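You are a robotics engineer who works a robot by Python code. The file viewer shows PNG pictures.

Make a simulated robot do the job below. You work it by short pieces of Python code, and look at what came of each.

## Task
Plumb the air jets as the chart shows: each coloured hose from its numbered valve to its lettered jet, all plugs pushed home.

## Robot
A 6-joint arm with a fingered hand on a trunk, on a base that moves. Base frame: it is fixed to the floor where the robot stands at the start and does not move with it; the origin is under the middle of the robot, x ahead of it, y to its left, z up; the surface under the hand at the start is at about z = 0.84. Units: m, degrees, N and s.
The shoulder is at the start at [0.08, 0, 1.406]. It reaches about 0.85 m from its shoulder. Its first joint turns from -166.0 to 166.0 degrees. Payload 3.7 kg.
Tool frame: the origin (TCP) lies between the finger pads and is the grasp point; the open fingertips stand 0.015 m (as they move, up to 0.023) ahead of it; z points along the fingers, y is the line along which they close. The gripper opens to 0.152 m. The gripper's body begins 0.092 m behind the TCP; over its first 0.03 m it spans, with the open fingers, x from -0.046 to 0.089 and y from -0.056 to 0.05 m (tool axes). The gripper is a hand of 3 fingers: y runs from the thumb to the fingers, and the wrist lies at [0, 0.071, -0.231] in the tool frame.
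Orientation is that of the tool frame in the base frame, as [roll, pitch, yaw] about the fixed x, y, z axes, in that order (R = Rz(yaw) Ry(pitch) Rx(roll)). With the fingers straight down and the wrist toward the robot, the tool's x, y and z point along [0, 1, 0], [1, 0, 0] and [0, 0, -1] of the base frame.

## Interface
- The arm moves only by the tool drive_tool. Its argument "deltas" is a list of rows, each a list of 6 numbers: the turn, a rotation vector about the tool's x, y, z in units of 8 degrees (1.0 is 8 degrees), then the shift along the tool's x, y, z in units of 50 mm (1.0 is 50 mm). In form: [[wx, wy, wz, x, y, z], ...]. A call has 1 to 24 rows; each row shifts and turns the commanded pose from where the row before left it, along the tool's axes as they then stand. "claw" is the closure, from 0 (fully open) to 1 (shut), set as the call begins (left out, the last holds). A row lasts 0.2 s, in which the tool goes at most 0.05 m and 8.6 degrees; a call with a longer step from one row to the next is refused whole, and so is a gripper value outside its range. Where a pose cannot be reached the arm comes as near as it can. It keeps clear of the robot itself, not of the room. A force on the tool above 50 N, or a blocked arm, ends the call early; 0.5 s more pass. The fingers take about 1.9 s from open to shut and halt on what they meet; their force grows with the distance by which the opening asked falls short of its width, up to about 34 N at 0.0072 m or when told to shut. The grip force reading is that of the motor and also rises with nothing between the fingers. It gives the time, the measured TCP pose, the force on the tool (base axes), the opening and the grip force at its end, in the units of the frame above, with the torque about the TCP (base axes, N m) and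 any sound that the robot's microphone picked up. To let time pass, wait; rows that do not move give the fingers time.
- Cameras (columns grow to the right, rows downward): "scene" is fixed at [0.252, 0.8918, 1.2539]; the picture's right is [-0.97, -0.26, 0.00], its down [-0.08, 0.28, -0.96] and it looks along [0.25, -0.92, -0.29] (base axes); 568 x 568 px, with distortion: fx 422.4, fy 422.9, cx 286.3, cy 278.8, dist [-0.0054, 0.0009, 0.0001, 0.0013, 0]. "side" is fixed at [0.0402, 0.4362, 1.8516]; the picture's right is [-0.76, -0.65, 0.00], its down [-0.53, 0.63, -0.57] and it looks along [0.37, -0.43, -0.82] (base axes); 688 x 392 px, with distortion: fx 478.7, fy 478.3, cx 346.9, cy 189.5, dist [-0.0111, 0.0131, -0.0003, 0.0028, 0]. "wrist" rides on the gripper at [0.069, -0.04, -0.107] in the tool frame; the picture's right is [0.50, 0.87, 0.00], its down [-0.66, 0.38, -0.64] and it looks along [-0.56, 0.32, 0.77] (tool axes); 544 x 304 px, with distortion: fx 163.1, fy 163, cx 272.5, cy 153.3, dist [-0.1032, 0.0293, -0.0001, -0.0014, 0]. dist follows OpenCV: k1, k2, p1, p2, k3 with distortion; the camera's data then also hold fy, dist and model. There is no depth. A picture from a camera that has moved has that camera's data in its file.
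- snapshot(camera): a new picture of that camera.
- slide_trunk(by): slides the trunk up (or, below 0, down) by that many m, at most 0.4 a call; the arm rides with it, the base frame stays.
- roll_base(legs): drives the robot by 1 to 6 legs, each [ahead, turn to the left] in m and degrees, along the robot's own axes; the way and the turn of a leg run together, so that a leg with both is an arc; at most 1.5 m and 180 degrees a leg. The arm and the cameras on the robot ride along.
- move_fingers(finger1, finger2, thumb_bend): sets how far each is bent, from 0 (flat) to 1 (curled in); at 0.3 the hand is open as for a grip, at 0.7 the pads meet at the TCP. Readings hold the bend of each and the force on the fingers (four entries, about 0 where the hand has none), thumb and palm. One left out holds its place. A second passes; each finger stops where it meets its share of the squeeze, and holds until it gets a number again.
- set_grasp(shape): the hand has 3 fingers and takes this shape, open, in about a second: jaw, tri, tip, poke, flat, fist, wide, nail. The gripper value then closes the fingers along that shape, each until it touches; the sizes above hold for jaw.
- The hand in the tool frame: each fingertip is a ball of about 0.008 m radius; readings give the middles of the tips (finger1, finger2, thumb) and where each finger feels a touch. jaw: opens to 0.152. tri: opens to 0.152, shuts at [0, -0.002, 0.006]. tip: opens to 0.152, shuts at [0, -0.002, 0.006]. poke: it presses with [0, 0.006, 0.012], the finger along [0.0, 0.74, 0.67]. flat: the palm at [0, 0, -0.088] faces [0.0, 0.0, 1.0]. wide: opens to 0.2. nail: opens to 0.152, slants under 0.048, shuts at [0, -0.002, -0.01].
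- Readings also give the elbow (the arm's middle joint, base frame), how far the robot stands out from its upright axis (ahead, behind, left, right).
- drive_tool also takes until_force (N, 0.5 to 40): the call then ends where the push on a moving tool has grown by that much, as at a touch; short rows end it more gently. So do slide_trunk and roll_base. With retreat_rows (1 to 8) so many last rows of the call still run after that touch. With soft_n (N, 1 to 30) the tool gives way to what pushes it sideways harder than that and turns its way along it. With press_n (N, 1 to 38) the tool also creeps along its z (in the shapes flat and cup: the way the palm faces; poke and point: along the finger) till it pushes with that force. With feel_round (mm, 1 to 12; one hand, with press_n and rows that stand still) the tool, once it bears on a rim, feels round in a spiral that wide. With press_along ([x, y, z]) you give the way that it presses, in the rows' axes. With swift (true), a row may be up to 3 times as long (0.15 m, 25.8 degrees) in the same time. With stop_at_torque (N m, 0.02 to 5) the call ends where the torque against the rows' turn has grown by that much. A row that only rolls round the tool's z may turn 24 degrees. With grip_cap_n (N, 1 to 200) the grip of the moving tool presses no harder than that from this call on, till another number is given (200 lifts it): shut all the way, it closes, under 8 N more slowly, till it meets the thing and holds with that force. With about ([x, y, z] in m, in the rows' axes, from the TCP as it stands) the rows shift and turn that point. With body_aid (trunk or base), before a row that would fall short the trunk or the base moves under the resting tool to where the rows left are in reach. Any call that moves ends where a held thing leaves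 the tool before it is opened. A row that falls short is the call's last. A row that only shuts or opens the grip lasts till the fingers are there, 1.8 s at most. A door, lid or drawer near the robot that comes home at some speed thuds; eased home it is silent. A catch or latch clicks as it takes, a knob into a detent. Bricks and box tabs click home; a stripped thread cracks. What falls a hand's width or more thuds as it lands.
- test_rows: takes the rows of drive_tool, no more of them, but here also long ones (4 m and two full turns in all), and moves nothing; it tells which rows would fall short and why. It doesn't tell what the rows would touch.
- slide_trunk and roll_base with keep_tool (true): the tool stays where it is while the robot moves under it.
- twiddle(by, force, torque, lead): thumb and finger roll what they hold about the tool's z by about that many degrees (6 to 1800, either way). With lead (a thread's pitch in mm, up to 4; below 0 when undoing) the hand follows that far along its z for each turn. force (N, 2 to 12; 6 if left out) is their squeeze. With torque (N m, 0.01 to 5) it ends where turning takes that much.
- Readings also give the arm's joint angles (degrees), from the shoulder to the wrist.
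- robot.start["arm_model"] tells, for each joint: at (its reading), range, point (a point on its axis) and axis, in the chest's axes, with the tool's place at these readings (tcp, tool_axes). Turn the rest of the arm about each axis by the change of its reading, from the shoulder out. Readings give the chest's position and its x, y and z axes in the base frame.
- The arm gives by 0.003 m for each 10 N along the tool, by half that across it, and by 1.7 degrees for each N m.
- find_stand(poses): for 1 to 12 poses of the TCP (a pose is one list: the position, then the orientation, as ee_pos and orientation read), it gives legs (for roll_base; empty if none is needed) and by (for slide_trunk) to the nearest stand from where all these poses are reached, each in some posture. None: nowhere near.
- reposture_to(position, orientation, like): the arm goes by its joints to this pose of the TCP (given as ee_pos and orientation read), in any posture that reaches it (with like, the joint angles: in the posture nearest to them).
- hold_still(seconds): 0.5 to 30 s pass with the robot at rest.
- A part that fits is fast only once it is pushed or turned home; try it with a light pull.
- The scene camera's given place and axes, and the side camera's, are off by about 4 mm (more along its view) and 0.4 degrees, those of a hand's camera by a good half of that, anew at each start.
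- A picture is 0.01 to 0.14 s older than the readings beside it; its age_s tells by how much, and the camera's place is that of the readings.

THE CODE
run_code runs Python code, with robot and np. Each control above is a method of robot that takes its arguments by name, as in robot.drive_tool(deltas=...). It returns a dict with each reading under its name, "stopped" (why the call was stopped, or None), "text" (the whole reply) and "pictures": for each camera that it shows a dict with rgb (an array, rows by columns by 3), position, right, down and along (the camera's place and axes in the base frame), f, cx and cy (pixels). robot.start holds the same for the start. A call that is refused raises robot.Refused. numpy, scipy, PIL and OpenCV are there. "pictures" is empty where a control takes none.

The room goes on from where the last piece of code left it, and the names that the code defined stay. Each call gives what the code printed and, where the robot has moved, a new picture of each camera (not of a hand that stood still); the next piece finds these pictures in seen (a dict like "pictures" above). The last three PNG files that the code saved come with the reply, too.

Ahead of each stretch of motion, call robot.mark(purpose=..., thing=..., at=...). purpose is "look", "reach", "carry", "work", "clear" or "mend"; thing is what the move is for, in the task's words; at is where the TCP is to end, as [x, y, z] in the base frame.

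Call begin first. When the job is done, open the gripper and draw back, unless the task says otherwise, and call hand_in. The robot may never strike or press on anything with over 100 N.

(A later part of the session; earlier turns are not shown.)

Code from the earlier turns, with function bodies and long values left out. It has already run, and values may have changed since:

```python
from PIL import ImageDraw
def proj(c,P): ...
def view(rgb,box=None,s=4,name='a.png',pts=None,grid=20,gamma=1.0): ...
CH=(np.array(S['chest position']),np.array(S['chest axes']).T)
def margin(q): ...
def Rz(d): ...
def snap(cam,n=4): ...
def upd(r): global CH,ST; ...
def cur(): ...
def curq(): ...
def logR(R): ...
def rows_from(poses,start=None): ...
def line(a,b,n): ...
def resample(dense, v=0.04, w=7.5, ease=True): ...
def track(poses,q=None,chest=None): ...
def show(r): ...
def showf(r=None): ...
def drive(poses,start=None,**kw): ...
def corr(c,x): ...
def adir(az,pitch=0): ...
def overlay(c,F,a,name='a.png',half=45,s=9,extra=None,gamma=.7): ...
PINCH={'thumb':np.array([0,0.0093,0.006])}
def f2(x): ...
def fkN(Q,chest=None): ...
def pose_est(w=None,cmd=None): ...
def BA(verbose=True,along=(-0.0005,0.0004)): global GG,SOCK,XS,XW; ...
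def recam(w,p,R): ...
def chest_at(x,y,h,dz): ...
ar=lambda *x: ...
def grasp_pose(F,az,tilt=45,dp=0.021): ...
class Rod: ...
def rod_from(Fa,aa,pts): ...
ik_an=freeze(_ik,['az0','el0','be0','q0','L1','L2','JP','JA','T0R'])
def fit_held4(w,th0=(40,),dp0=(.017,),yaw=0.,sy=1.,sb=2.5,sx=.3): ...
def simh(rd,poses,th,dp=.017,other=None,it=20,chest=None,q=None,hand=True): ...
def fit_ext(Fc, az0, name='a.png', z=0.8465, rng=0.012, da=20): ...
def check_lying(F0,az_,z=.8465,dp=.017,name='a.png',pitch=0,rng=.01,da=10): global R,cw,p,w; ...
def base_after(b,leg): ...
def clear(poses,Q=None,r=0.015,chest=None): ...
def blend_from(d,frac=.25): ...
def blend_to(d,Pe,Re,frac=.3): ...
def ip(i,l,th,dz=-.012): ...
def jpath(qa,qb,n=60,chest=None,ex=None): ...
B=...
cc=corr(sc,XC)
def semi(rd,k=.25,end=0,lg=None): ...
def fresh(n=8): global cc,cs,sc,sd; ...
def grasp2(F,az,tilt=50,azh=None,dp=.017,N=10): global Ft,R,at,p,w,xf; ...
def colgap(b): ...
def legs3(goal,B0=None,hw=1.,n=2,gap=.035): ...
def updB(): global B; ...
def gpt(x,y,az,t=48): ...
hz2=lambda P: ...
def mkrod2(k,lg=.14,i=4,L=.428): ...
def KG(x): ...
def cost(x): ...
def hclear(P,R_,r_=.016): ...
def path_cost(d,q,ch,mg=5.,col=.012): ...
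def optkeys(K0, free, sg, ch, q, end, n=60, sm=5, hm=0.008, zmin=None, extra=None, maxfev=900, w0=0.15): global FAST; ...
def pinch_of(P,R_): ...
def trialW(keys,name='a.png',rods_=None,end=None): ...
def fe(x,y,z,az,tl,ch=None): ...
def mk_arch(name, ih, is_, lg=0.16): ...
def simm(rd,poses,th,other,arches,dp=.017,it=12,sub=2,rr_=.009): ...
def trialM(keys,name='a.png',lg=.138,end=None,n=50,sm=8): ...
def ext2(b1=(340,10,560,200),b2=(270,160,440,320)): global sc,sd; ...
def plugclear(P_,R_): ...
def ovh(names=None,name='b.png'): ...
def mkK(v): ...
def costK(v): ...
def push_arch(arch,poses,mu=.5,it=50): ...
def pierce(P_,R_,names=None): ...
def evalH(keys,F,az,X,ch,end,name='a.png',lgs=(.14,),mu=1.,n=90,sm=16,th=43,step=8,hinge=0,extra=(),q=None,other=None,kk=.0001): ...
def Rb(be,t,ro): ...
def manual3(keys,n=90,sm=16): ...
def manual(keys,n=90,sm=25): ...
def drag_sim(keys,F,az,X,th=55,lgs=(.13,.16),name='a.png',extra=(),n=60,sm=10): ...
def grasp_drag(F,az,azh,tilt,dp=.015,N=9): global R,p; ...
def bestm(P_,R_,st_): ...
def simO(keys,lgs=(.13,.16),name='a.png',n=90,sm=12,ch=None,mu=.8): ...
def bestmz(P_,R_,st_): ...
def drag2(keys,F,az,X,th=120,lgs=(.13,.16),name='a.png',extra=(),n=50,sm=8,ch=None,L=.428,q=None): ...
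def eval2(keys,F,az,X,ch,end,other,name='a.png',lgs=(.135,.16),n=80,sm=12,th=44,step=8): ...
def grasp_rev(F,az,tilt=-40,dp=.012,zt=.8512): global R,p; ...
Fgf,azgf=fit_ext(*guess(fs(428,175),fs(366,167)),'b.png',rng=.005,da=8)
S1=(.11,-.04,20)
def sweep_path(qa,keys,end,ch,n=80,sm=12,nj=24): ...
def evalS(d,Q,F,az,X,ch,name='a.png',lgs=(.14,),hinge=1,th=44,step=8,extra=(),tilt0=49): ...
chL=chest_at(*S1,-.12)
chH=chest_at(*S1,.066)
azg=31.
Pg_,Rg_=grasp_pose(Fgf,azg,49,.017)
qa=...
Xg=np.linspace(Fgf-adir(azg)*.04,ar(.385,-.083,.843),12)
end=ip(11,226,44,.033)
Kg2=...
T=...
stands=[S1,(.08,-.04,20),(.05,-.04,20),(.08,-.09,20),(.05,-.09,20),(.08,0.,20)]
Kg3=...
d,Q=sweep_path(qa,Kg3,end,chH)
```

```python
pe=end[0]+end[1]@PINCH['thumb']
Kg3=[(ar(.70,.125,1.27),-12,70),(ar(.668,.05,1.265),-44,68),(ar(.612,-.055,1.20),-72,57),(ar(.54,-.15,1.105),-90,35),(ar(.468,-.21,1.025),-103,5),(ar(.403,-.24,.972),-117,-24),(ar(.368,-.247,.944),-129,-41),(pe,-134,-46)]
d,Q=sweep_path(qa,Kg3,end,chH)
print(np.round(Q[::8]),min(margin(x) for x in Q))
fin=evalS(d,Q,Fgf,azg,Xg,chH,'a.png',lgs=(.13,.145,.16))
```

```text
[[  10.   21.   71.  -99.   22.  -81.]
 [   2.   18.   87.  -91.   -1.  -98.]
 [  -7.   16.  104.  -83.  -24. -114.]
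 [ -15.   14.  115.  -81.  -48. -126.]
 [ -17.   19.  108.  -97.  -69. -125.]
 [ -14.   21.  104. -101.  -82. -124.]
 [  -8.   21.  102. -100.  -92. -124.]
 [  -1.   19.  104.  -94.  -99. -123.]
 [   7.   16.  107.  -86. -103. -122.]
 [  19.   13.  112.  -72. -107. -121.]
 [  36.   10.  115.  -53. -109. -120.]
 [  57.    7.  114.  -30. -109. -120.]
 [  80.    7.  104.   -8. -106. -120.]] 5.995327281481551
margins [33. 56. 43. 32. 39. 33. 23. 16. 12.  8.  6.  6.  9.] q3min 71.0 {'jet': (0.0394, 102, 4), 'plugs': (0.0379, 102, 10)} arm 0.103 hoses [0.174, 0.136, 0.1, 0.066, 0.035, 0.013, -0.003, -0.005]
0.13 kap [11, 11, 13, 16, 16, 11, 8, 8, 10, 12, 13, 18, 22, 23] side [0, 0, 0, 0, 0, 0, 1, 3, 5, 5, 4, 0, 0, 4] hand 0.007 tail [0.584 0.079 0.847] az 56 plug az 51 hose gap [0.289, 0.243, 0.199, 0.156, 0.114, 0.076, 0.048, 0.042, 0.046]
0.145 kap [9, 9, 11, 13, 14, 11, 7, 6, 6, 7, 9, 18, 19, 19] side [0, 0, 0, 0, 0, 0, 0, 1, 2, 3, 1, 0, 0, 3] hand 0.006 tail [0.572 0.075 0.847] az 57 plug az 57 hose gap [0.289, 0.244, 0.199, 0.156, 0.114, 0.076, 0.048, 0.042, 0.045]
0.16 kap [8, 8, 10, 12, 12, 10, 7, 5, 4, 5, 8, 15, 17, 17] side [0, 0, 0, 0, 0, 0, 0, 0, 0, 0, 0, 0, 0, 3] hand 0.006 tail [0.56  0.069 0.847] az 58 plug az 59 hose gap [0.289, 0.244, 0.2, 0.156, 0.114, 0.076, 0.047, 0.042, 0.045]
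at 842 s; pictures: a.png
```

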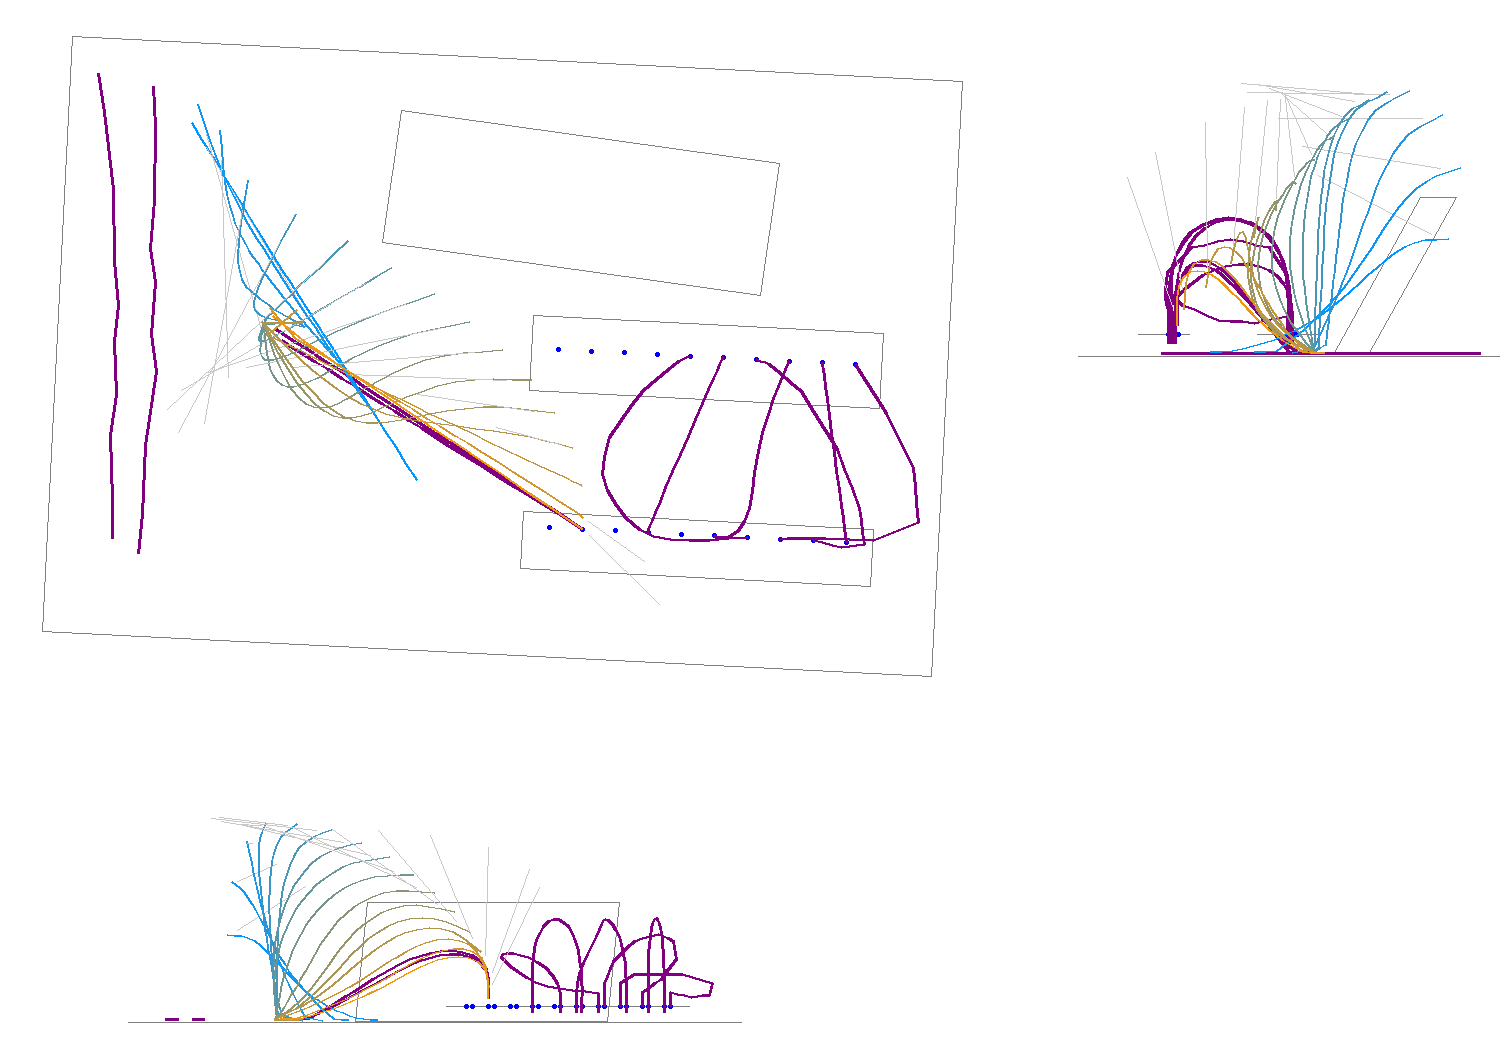

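```python
p,R=cur()
robot.mark(purpose='mend',thing='lay the green hose down straight',at=[float(p[0]),float(p[1]),.852])
r=drive(line((p,R),(p-[0,0,.0135],R),3),until_force=3)
r=upd(robot.move_fingers(finger1=.645,finger2=.645)); showf()
p,R=cur()
robot.mark(purpose='clear',thing='draw back from the green hose',at=[float(p[0]),float(p[1]),float(p[2]+.09)])
r=drive(line((p,R),(p+[0,0,.02],R),2)+line((p+[0,0,.02],R),(p+[0,0,.09],R),2))
updB(); L=legs3(S1); print(L)
b=B; rel=Rz(-B[2])@(cur()[0]-[B[0],B[1],0])
for l in L[0]:
    for t in (.25,.5,.75,1):
        bb=base_after(b,(l[0]*t,l[1]*t)); print(np.round(bb,3),np.round(Rz(bb[2])@rel+[bb[0],bb[1],0],3))
    b=base_after(b,l)
```

```text
t 843.4 stop None pos [0.3958, -0.0776, 0.8536] rpy [143.9, -0.3, 123.4] F [0.1, -0.8, 0.3] w 0.0373 ff 10.8 q [-13.6, -12.1, 0.0, 112.3, -0.5, -104.1, -12.0] chest [0.0404, -0.2154, 1.411]
bend [0.64, 0.64, 1.0] forces [0.0, 0.0, 0.0, 0.0, 0.0, 0.0] tips [[0.0176, 0.0103, 0.0069], [-0.0182, 0.0104, 0.0063], [0.0005, 0.0307, -0.0401]] {}
t 845.7 stop None pos [0.3965, -0.0772, 0.9062] rpy [143.6, -0.2, 123.4] F [0.7, 0.2, 0.5] w 0.0374 ff 0.0 q [-13.9, -11.0, 0.0, 122.8, -0.6, -115.3, -11.8] chest [0.0405, -0.2153, 1.411]
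base [ 0.04  -0.215  7.955]
([[-0.061, 79.1], [0.249, -48.1]], array([ 0.112, -0.041, 38.955]), np.float64(2.86), np.float64(0.082))
[ 0.026 -0.22  27.73 ] [0.314 0.03  0.906]
[ 0.014 -0.229 47.505] [0.201 0.104 0.906]
[ 0.006 -0.242 67.28 ] [0.069 0.135 0.906]
[ 0.002 -0.257 87.055] [-0.066  0.119  0.906]
[ 0.012 -0.195 75.03 ] [0.024 0.186 0.906]
[ 0.034 -0.137 63.005] [0.125 0.234 0.906]
[ 0.068 -0.085 50.98 ] [0.234 0.259 0.906]
[ 0.112 -0.041 38.955] [0.346 0.26  0.906]
at 846 s; pictures: scene, wrist, side
```

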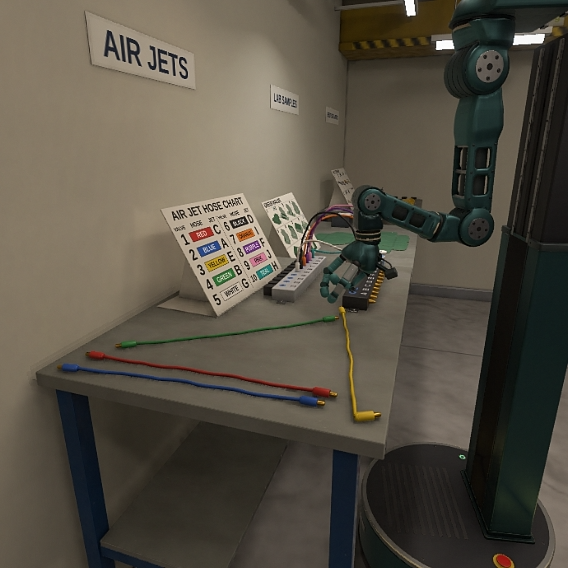

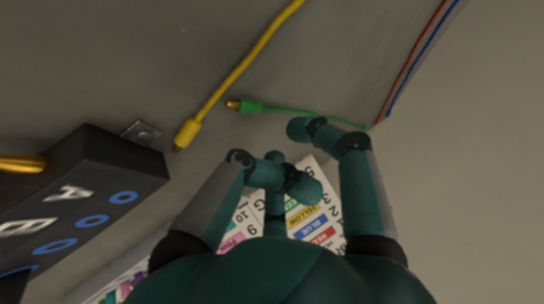

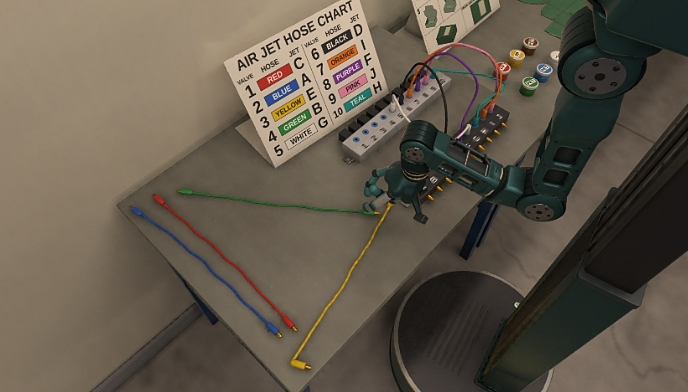

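```python
for hw in (3,8,20):
    L=legs3(S1,hw=hw); print(L)
# turn + one arc
def f(x):
    b=base_after(base_after(B,(0,x[0])),(x[1],x[2])); return [(b[0]-S1[0])*100,(b[1]-S1[1])*100,(b[2]-23)/5]
from scipy.optimize import least_squares
o=least_squares(f,[80,.2,-60]); print(o.x,base_after(base_after(B,(0,o.x[0])),(o.x[1],o.x[2])))
for t in np.linspace(0,1,6):
    b1=base_after(B,(0,o.x[0]*t)); b2=base_after(base_after(B,(0,o.x[0])),(o.x[1]*t,o.x[2]*t)); print(round(colgap(np.array(b1)),3),round(colgap(np.array(b2)),3),np.round(Rz(b1[2])@rel+[b1[0],b1[1],0],3),np.round(Rz(b2[2])@rel+[b2[0],b2[1],0],3))
fresh(8); F_,a_=fit_ext(Fgf,31,'a.png')
```

```text
([[-0.061, 93.4], [0.259, -73.5]], array([ 0.113, -0.041, 27.855]), np.float64(3.17), np.float64(0.035))
([[-0.089, 96.4], [0.289, -80.7]], array([ 0.113, -0.042, 23.655]), np.float64(3.32), np.float64(0.034))
([[-0.105, 98.0], [0.307, -84.3]], array([ 0.114, -0.042, 21.655]), np.float64(3.4), np.float64(0.034))
[105.7919   0.2098 -90.747 ] (np.float64(0.10999999999999999), np.float64(-0.03999999999999998), np.float64(23.0))
0.139 -0.039 [ 0.396 -0.077  0.906] [-0.189  0.09   0.906]
0.139 0.041 [0.323 0.042 0.906] [-0.093  0.187  0.906]
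0.125 0.09 [0.211 0.126 0.906] [0.028 0.249 0.906]
0.086 0.106 [0.076 0.165 0.906] [0.162 0.27  0.906]
0.041 0.118 [-0.064  0.152  0.906] [0.297 0.248 0.906]
-0.039 0.082 [-0.189  0.09   0.906] [0.418 0.186 0.906]
[0.8028 0.1769 0.8465] 32.0 0.71
at 846 s; pictures: a.png
```

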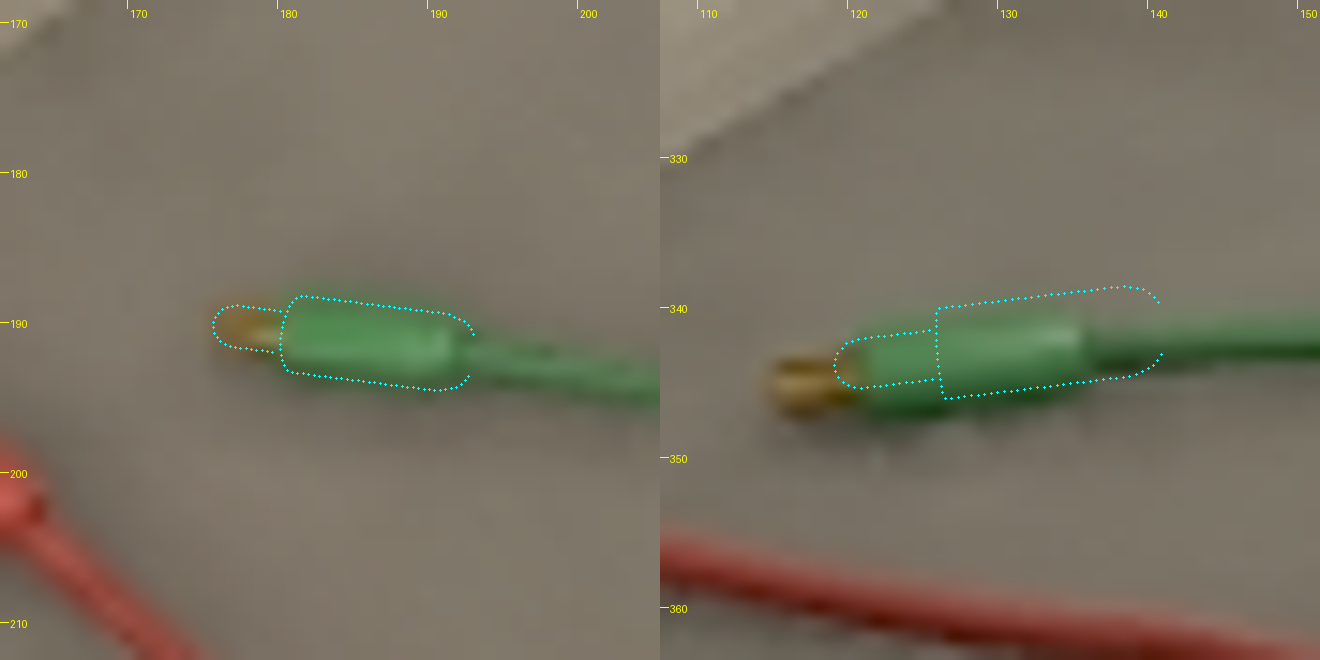

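```python
stands=[S1,(.118,-.054,30),(.123,-.063,38),(.118,-.07,34)]
for nm,P_,R_ in T: print('%-8s'%nm,'  '.join('%-17s'%bestmz(P_,R_,s) for s in stands))
for s in stands[1:]: print(s,round(colgap(np.array(s)),3),legs3(s,hw=8,gap=.06))
```

```text
g far     35[-0.19,-0.01]    35[-0.19,-0.01]    35[-0.19,-0.01]    35[-0.19,-0.01] 
B226      15[+0.02,+0.07]    15[+0.02,+0.07]    15[+0.02,+0.07]    14[+0.02,+0.07] 
g tail    30[-0.15,+0.07]    30[-0.15,+0.07]    30[-0.15,+0.07]    30[-0.15,+0.07] 
V4 95     22[-0.01,+0.07]    22[-0.01,+0.07]    22[-0.01,+0.07]    21[-0.01,+0.07] 
y stiff   12[+0.02,+0.07]    12[+0.02,+0.07]    12[+0.02,+0.07]     9[+0.02,+0.07] 
V3 301     9[-0.15,-0.12]     9[-0.15,-0.12]     9[-0.15,-0.12]    10[-0.15,-0.08] 
y tail    15[-0.15,+0.02]    15[-0.15,+0.02]    16[-0.15,+0.02]    17[-0.15,+0.02] 
E229      24[-0.01,+0.07]    24[-0.01,+0.07]    14[-0.01,+0.07]    21[-0.01,+0.07] 
b far     29[-0.26,-0.15]    30[-0.26,-0.15]    29[-0.26,-0.15]    25[-0.26,-0.15] 
A235      14[+0.02,+0.07]    14[+0.07,+0.07]    14[+0.07,+0.07]    14[+0.07,+0.07] 
V2 95     19[+0.02,+0.07]    19[+0.02,+0.07]    19[+0.02,+0.07]    19[+0.02,+0.07] 
r far     30[-0.22,-0.08]    30[-0.22,-0.08]    30[-0.22,-0.08]    32[-0.22,-0.12] 
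V1 303    14[-0.08,-0.01]    14[-0.08,-0.01]    14[-0.08,-0.01]    15[-0.08,-0.01] 
C229      17[+0.02,+0.07]    17[+0.02,+0.07]    17[+0.02,+0.07]    16[+0.02,+0.07] 
(0.118, -0.054, 30) 0.091 ([[-0.044, 81.0], [0.226, -56.5]], array([ 0.12 , -0.056, 32.455]), np.float64(2.55), np.float64(0.083))
(0.123, -0.063, 38) 0.076 ([[-0.05, 64.7], [0.22, -32.6]], array([ 0.125, -0.065, 40.055]), np.float64(2.06), np.float64(0.07))
(0.118, -0.07, 34) 0.09 ([[-0.057, 68.5], [0.22, -40.1]], array([ 0.12 , -0.072, 36.355]), np.float64(2.19), np.float64(0.082))
at 846 s; pictures: none, as the robot has not moved
```

```python
robot.mark(purpose='reach',thing='far plug of the green hose',at=[.79,.17,.88])
r=upd(robot.roll_base(legs=[[-0.044,81.0],[0.224,-57.5]])); show(r); updB()
S2_=B
fresh(8)
Pg_,Rg_=grasp_pose(ar(.805,.178,.8465),32,49,.017)
for dz in (-.06,-.09,-.12,-.15):
    print(dz,[(np.round(q_).tolist(),round(margin(q_),1)) for q_ in ik_an(Pg_,Rg_,chest_at(*B,dz))])
```

```text
t 852.6 stop None pos [0.3935, 0.2074, 0.907] rpy [143.6, -0.1, 146.4] F [-0.1, 0.3, 0.5] w 0.0374 ff 0.2 q [-13.9, -11.0, 0.0, 122.8, -0.6, -115.3, -11.8] chest [0.1204, -0.059, 1.4101]
base [ 0.12  -0.059 30.889]
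-0.06 [([21.0, 25.0, 52.0, -63.0, 25.0, -120.0], np.float64(29.5)), ([21.0, 25.0, 52.0, 117.0, -25.0, 60.0], np.float64(46.7))]
-0.09 [([21.0, 22.0, 62.0, -80.0, 23.0, -101.0], np.float64(32.2)), ([21.0, 22.0, 62.0, 100.0, -23.0, 79.0], np.float64(60.4))]
-0.12 [([21.0, 21.0, 71.0, -97.0, 23.0, -82.0], np.float64(32.3)), ([21.0, 21.0, 71.0, 83.0, -23.0, 98.0], np.float64(68.6))]
-0.15 [([21.0, 21.0, 77.0, -112.0, 24.0, -66.0], np.float64(30.6)), ([21.0, 21.0, 77.0, 68.0, -24.0, 114.0], np.float64(58.2))]
at 853 s; pictures: scene, wrist, side
```

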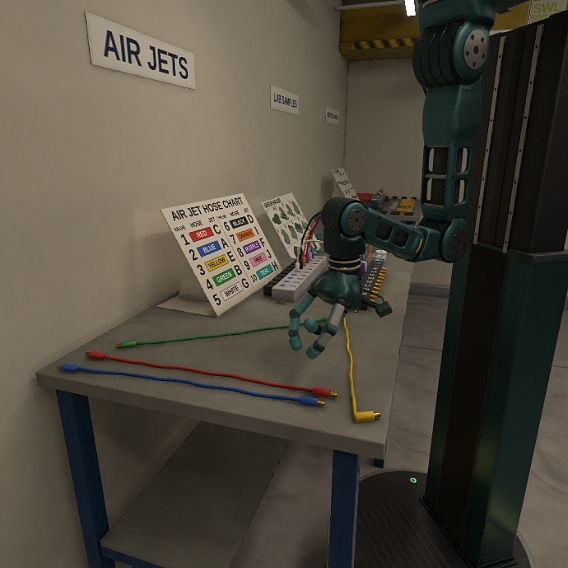

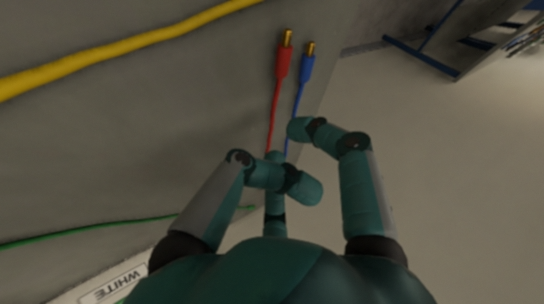

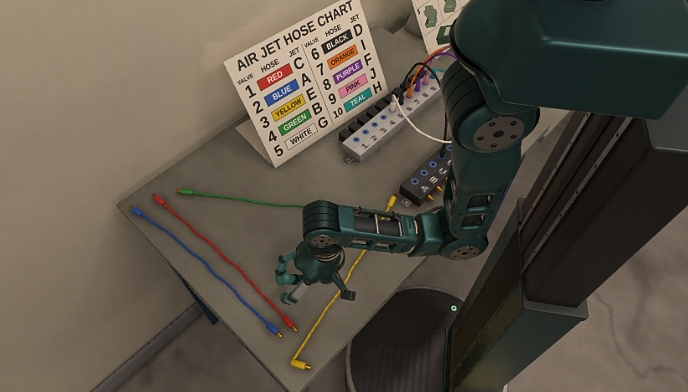

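```python
Fgf=ar(.806,.178,.8465); azg=32.
dz_now=CH[0][2]-1.4057; drop=dz_now+.12
Pg_,Rg_=grasp_pose(Fgf,azg,49,.017); Ph=Pg_+[0,0,.026+drop]
qh=min(ik_an(Ph,Rg_,CH),key=lambda x:np.abs(x-np.array([21,21,71,-97,23,-82])).sum()); print(np.round(qh),Ph)
d=jpath(curq(),qh,60,CH); Qd=np.linspace(curq(),qh,60)
print(np.round([x[0] for x in d[::6]],3)); print(clear(d,Qd,.018,CH))
ps=resample(blend_to(blend_from(d),Ph,Rg_),.045,8); Qt=track(ps); print(len(ps)); print(np.round(Qt))
print(robot.test_rows(deltas=rows_from(ps)[:24])['text'])
```

```text
[  21.   21.   76. -110.   24.  -68.] [0.7911 0.1687 1.0076]
[[0.393 0.208 0.906]
 [0.481 0.211 0.92 ]
 [0.56  0.205 0.948]
 [0.625 0.195 0.984]
 [0.675 0.189 1.022]
 [0.711 0.187 1.053]
 [0.738 0.191 1.073]
 [0.759 0.195 1.077]
 [0.775 0.196 1.065]
 [0.786 0.187 1.038]]
{'table': (0.0563, 0, 4), 'column': (0.0581, 0, 16)}
25
[[ -13.  -10.  122.   -3. -112.  -13.]
 [ -11.   -9.  120.   -9. -105.  -16.]
 [ -10.   -7.  117.  -14.  -99.  -19.]
 [  -8.   -6.  115.  -19.  -92.  -21.]
 [  -6.   -4.  113.  -24.  -86.  -24.]
 [  -5.   -3.  111.  -29.  -79.  -26.]
 [  -3.   -1.  109.  -34.  -73.  -29.]
 [  -2.    0.  107.  -38.  -67.  -31.]
 [  -0.    2.  105.  -43.  -61.  -34.]
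 [   1.    3.  103.  -48.  -55.  -36.]
 [   3.    4.  101.  -52.  -50.  -38.]
 [   4.    6.   99.  -57.  -44.  -41.]
 [   6.    7.   97.  -61.  -38.  -43.]
 [   7.    8.   95.  -66.  -33.  -45.]
 [   8.    9.   93.  -70.  -27.  -48.]
 [  10.   11.   92.  -74.  -22.  -50.]
 [  11.   12.   90.  -78.  -16.  -52.]
 [  13.   13.   88.  -83.  -11.  -54.]
 [  14.   15.   86.  -87.   -6.  -56.]
 [  nan   nan   nan   nan   nan   nan]
 [  17.   17.   83.  -95.    5.  -61.]
 [  18.   18.   81. -100.   11.  -63.]
 [  19.   20.   79. -104.   16.  -65.]
 [  21.   21.   77. -108.   21.  -67.]
 [  21.   21.   76. -110.   24.  -68.]]
every row is in reach
fingertips at the last pose, as now bent (base frame): [[0.796, 0.158, 1.003], [0.779, 0.188, 1.005], [0.747, 0.148, 1.018]]
at 853 s; pictures: scene, wrist, side
```

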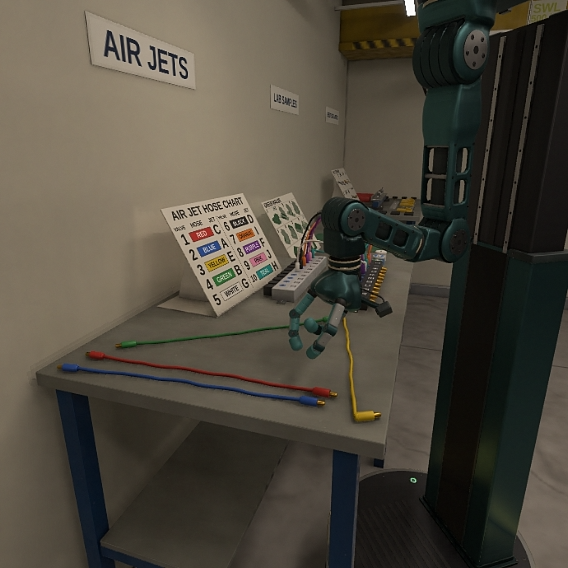

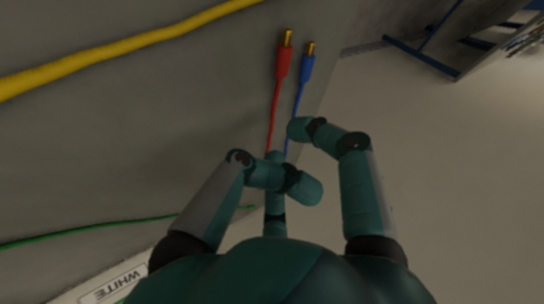

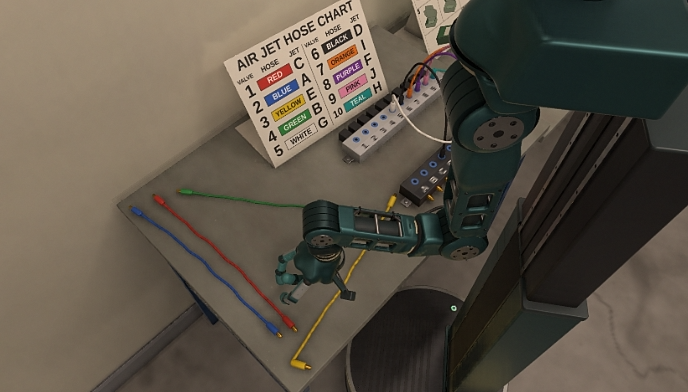

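```python
def straddle(Qd,ch,v=.045,wv=8.):
    # resample a dense joint path so that no row lands on the wrist singularity
    P,Rr,_=fkN(Qd,ch); ds=np.maximum(np.linalg.norm(np.diff(P,axis=0),axis=1)/v,np.array([np.degrees(np.linalg.norm(logR(a.T@b))) for a,b in zip(Rr[:-1],Rr[1:])])/wv)
    c=np.r_[0,np.cumsum(ds)]; best=None
    for n in range(int(np.ceil(c[-1])),int(np.ceil(c[-1]))+4):
        u=np.linspace(0,c[-1],n+1)[1:]; Qs=np.stack([np.interp(u,c,Qd[:,j]) for j in range(6)],1); m=np.abs(Qs[:,4]).min()
        if best is None or m>best[0]+.6: best=(m,Qs)
    P,Rr,_=fkN(best[1],ch); return list(zip(P,Rr)),best[1]
ps,Qs=straddle(np.linspace(curq(),qh,200),CH); print(len(ps),np.round(Qs[:,4],1))
rows=np.array(rows_from(ps)); print(np.linalg.norm(rows[:,:3],axis=1).max()*8,np.linalg.norm(rows[:,3:],axis=1).max()*50)
r=drive(ps)
if r['stopped'] is None and curq()[4]>0:
    r=upd(robot.slide_trunk(by=-float(drop))); show(r)
    Fn,azn=check_lying(Fgf,azg,rng=.008,da=5)
```

```text
24 [-108.6 -101.9  -95.3  -88.9  -82.5  -76.3  -70.2  -64.2  -58.3  -52.5  -46.8  -41.1  -35.5  -30.   -24.5  -19.1  -13.7   -8.3   -2.9    2.5    7.8   13.2   18.6   24. ]
7.803470557785563 42.33099109095655
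t 857.9 stop None pos [0.7899, 0.1675, 1.0072] rpy [-130.8, 0.1, -57.8] F [-0.2, -0.4, 0.2] w 0.0375 ff 0.0 q [21.6, 21.1, 0.0, 76.2, -108.6, 24.2, -70.0] chest [0.1198, -0.0603, 1.4118]
t 860.0 stop None pos [0.7898, 0.1658, 0.8833] rpy [-130.7, 0.1, -57.9] F [-1.4, -0.5, 0.1] w 0.0375 ff 0.1 q [21.6, 21.1, 0.0, 75.9, -107.8, 24.0, -70.9] chest [0.1193, -0.0587, 1.2889]
plug [0.8089 0.1857 0.8465] az 32.5 score 0.47 | hand az 32.0; tips behind front 28.5, side -5.2, above axis 25.6 mm
at 860 s; pictures: scene, wrist, side, a.png
```

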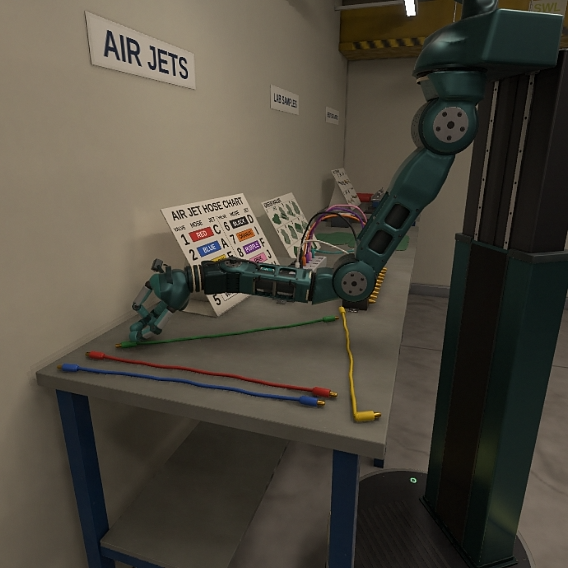

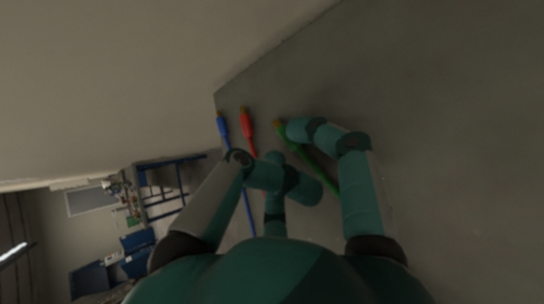

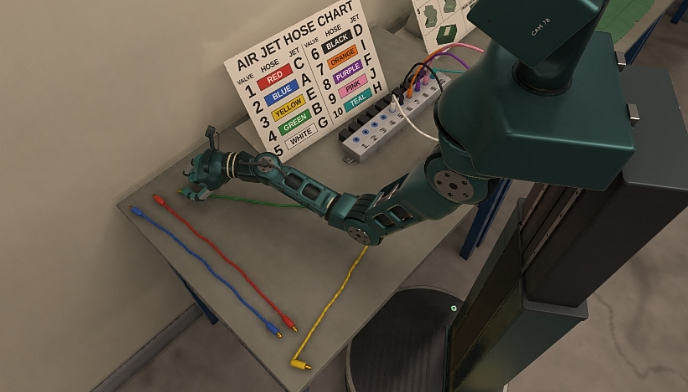

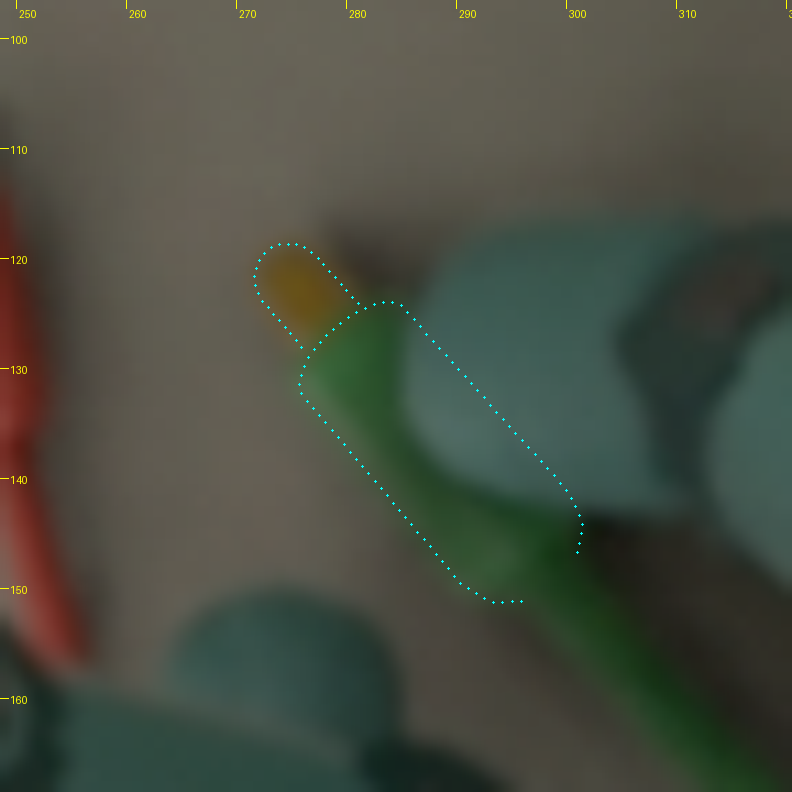

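```python
Fn2,azn2=check_lying(Fn,azn,rng=.003,da=3)
robot.mark(purpose='reach',thing='far plug of the green hose',at=[float(v) for v in grasp_pose(Fn2,azn2,49,.016)[0]])
r=grasp2(Fn2,azn2,49,dp=.016,N=9)
```

```text
plug [0.809  0.1858 0.8465] az 32.5 score 0.47 | hand az 32.0; tips behind front 28.6, side -5.3, above axis 25.6 mm
rows 4 margin 31.2 step 4.9 q3min 68 {'table': (0.002, 3, 0)} qend [ 21.  23.  68. -96.  22. -84.]
t 861.6 stop None pos [0.7944, 0.1771, 0.862] rpy [-131.2, 0.3, -57.9] F [0.0, -0.2, -0.3] w 0.0375 ff 0.1 q [20.3, 22.8, 0.0, 68.8, -97.1, 21.6, -82.6] chest [0.1196, -0.0586, 1.2888]
t 862.9 stop None pos [0.7947, 0.1764, 0.8602] rpy [-130.6, 0.1, -57.9] F [-1.6, -1.1, 8.8] w 0.0379 ff 4.5 q [20.3, 23.0, 0.0, 67.3, -93.2, 21.5, -86.8] chest [0.1174, -0.0598, 1.2876]
bend [0.65, 0.65, 0.99] forces [5.1, 4.3, 0.0, 0.0, 0.1, 0.1] tips [[0.015, 0.0089, 0.006], [-0.0155, 0.009, 0.0058], [0.0004, 0.0308, -0.0404]] {'touch': [[0.0182, 0.0167, 0.0117], [-0.0172, 0.0146, 0.0118], None]}
plug [0.808  0.1858 0.8465] az 31.0 score 0.47 | hand az 31.9; tips behind front 17.7, side -0.5, above axis 2.3 mm
bend [0.68, 0.68, 1.0] forces [15.8, 16.0, 0.1, 0.1, 0.1, 0.0] tips [[0.0119, 0.007, 0.0053], [-0.0126, 0.0065, 0.0054], [0.0004, 0.0308, -0.0404]] {'touch': [[0.0084, 0.0077, 0.0054], [-0.0082, 0.0089, 0.0062], None]}
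[37.6 16.4 -1.3 -0.4 -0.1] 0.47
at 864 s; pictures: scene, wrist, side, b.png, a.png
```

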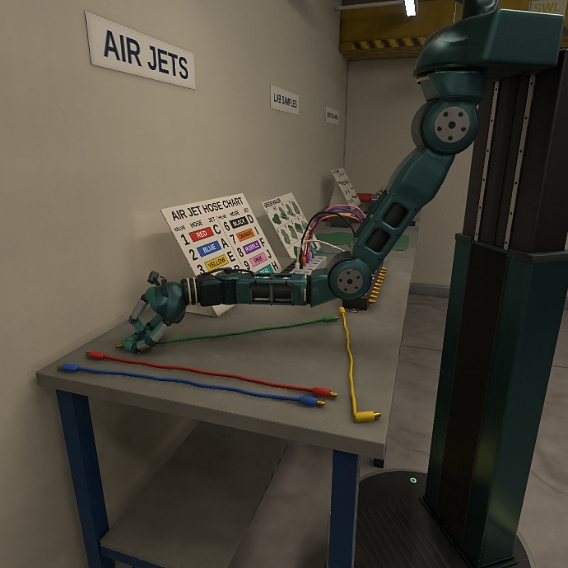

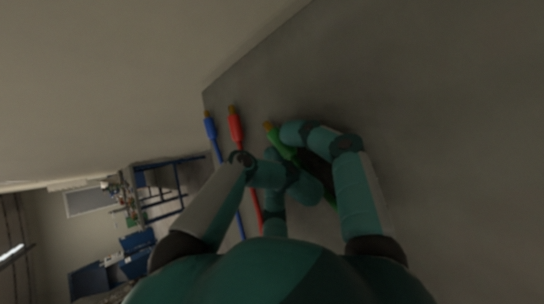

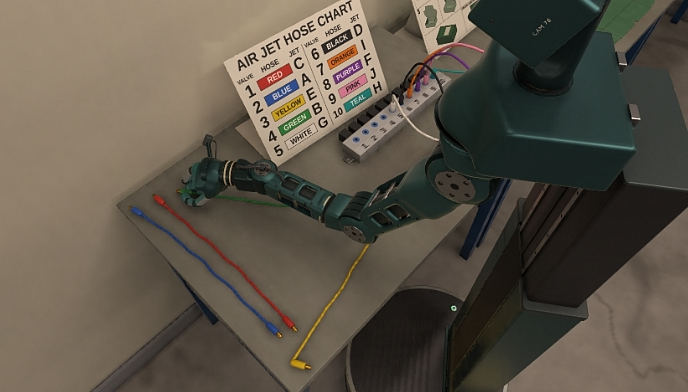

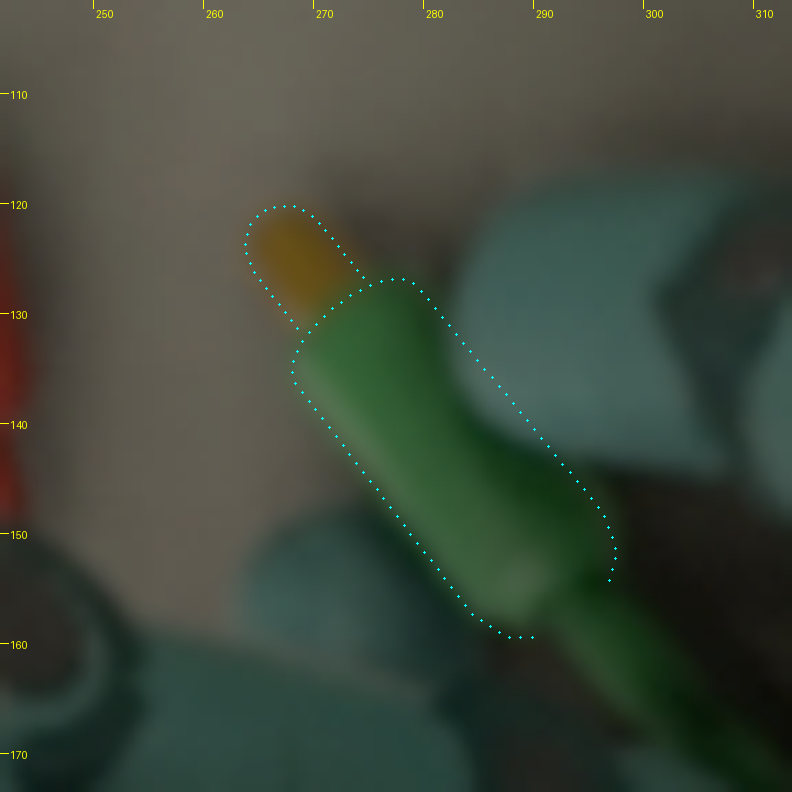

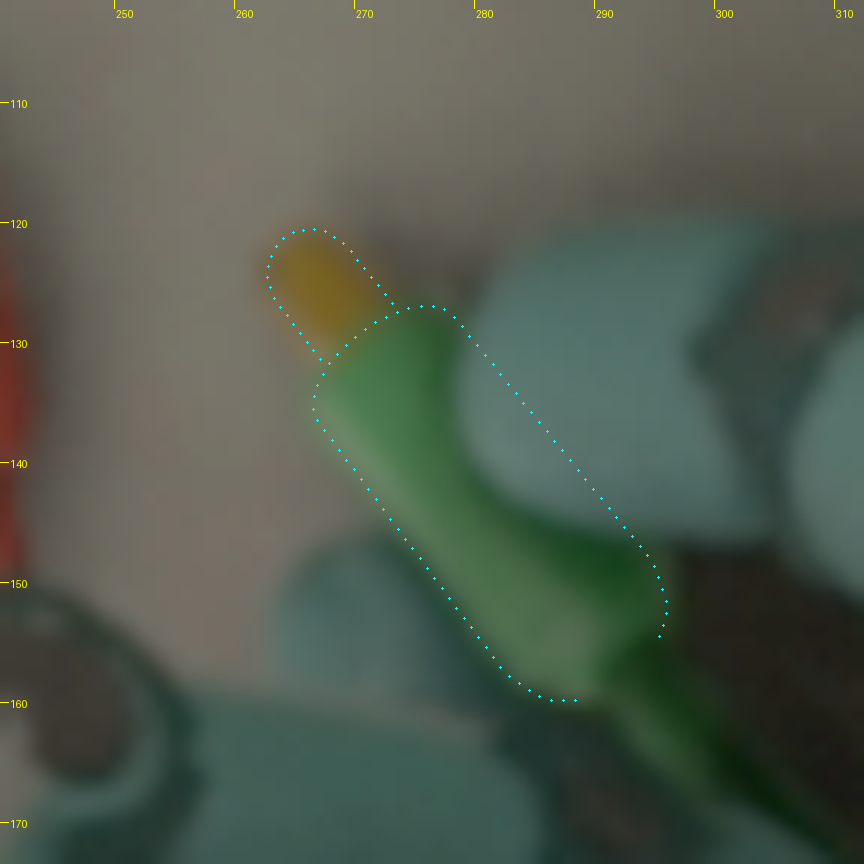

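```python
robot.mark(purpose='carry',thing='green hose to jet B',at=[float(v) for v in end[0]])
r=upd(robot.slide_trunk(by=float(.066-(CH[0][2]-1.4057)))); show(r); showf()
w=snap('wrist',6); Ft,at,xf,s_,c=fit_held4(w,th0=(36,43,50),dp0=(.0165,)); print(np.round(xf,1),round(s_,2)); overlay(c,Ft,at,'a.png',half=36,s=12,gamma=.55); p,R=pose_est(w)
```

```text
t 866.6 stop None pos [0.7957, 0.1781, 1.0339] rpy [-131.2, 0.3, -58.0] F [-0.1, -0.2, -0.9] w 0.0361 ff 11.9 q [20.3, 22.9, 0.0, 67.3, -93.7, 21.5, -86.2] chest [0.1197, -0.0596, 1.468]
bend [0.68, 0.68, 1.0] forces [12.1, 11.8, 0.0, 0.0, 0.0, 0.0] tips [[0.0119, 0.007, 0.0053], [-0.0126, 0.0065, 0.0054], [0.0003, 0.0292, -0.0401]] {'touch': [[0.0069, 0.0073, 0.0058], [-0.0069, 0.0088, 0.0064], None]}
[39.8 16.4 -1.5 -0.5 -0.1] 0.52
at 867 s; pictures: scene, wrist, side, a.png
```

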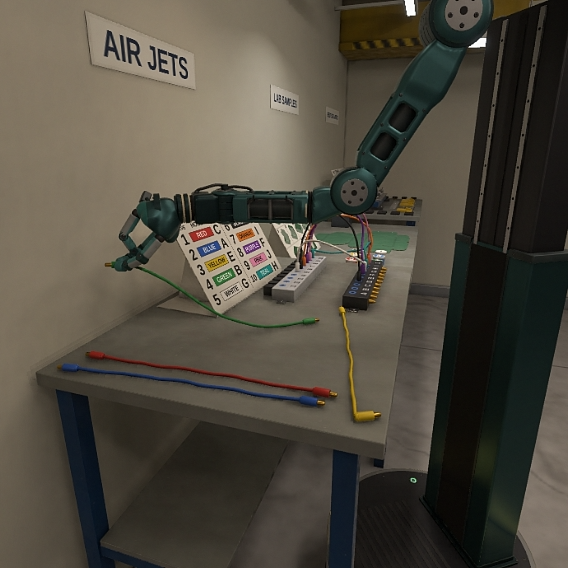

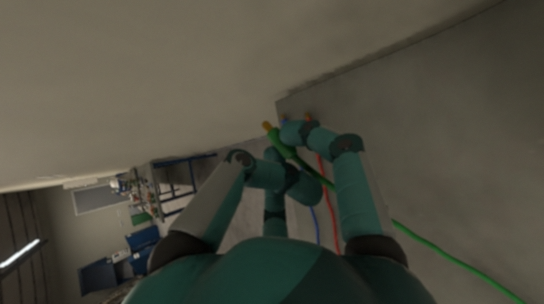

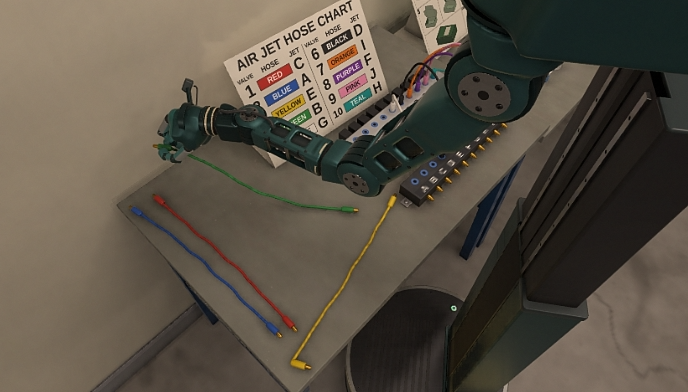

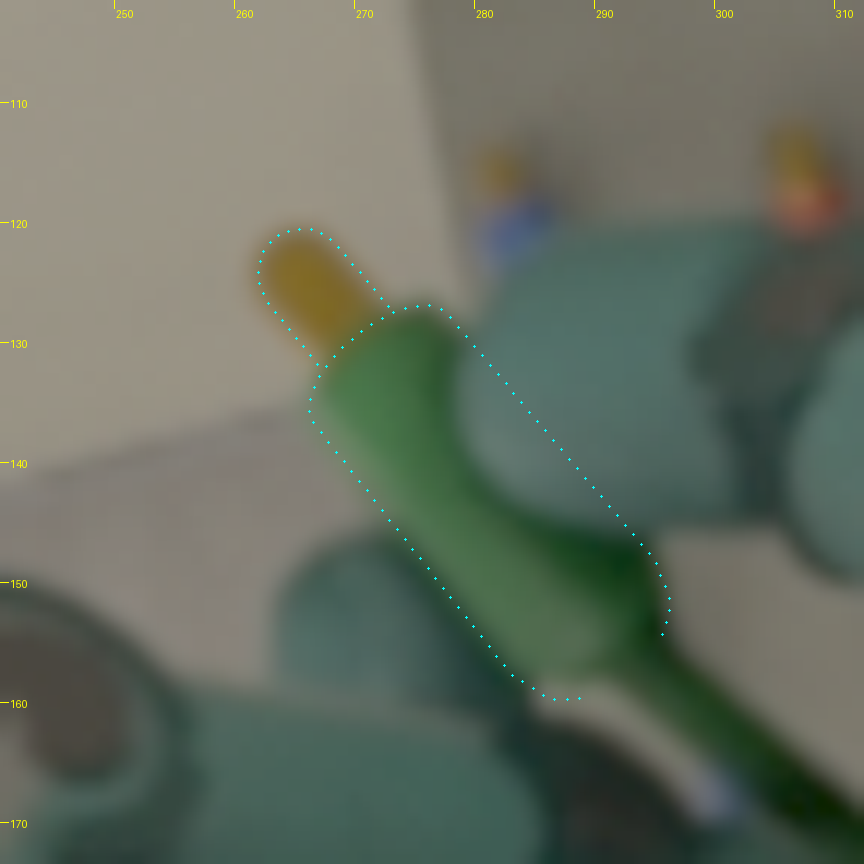

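```python
fresh(6)
p,R=pose_est(w); Fh=p+R@Ft; ah=R@at; print(Fh,ah)
Xg=np.linspace(Fn2-adir(azn2)*.04,ar(.385,-.083,.843),12); Xg[:,2]=.843
res={}
for hinge in (1,0):
    rd=Rod(rod_from(Fn2,adir(azn2),Xg),.145,.15,.9,.428); semi(rd,.0001,hinge); P0,R0=grasp_pose(Fn2,azn2,49,.016)
    o=simh(rd,line((P0,R0),(p,R),16)+[(p,R)]*3,xf[0],hand=False,chest=CH,q=curq()); res[hinge]=o[-1][2]
def ovl(c_,box,s,Xs,name,gamma=.7):
    im=view(c_['rgb'],box,s,None,gamma=gamma); dr=ImageDraw.Draw(im)
    for X_,col in zip(Xs,((255,255,255),(255,0,255),(0,255,255),(255,255,0))):
        for u in proj(c_,X_):
            X=(u[0]+.5-box[0])*s;Y=(u[1]+.5-box[1])*s; dr.ellipse([X-2,Y-2,X+2,Y+2],fill=col)
    if name: im.save(name)
    return im
ovl(cc,(90,230,340,350),5,[res[1],res[0]],'a.png')
cw=corr(recam(w,p,R),XW); ovl(cw,(240,100,544,304),4,[res[1][:14],res[0][:14]],'b.png')
```

```text
[0.8082 0.1862 1.0242] [ 0.8426  0.538  -0.0241]
at 869 s; pictures: a.png, b.png
```

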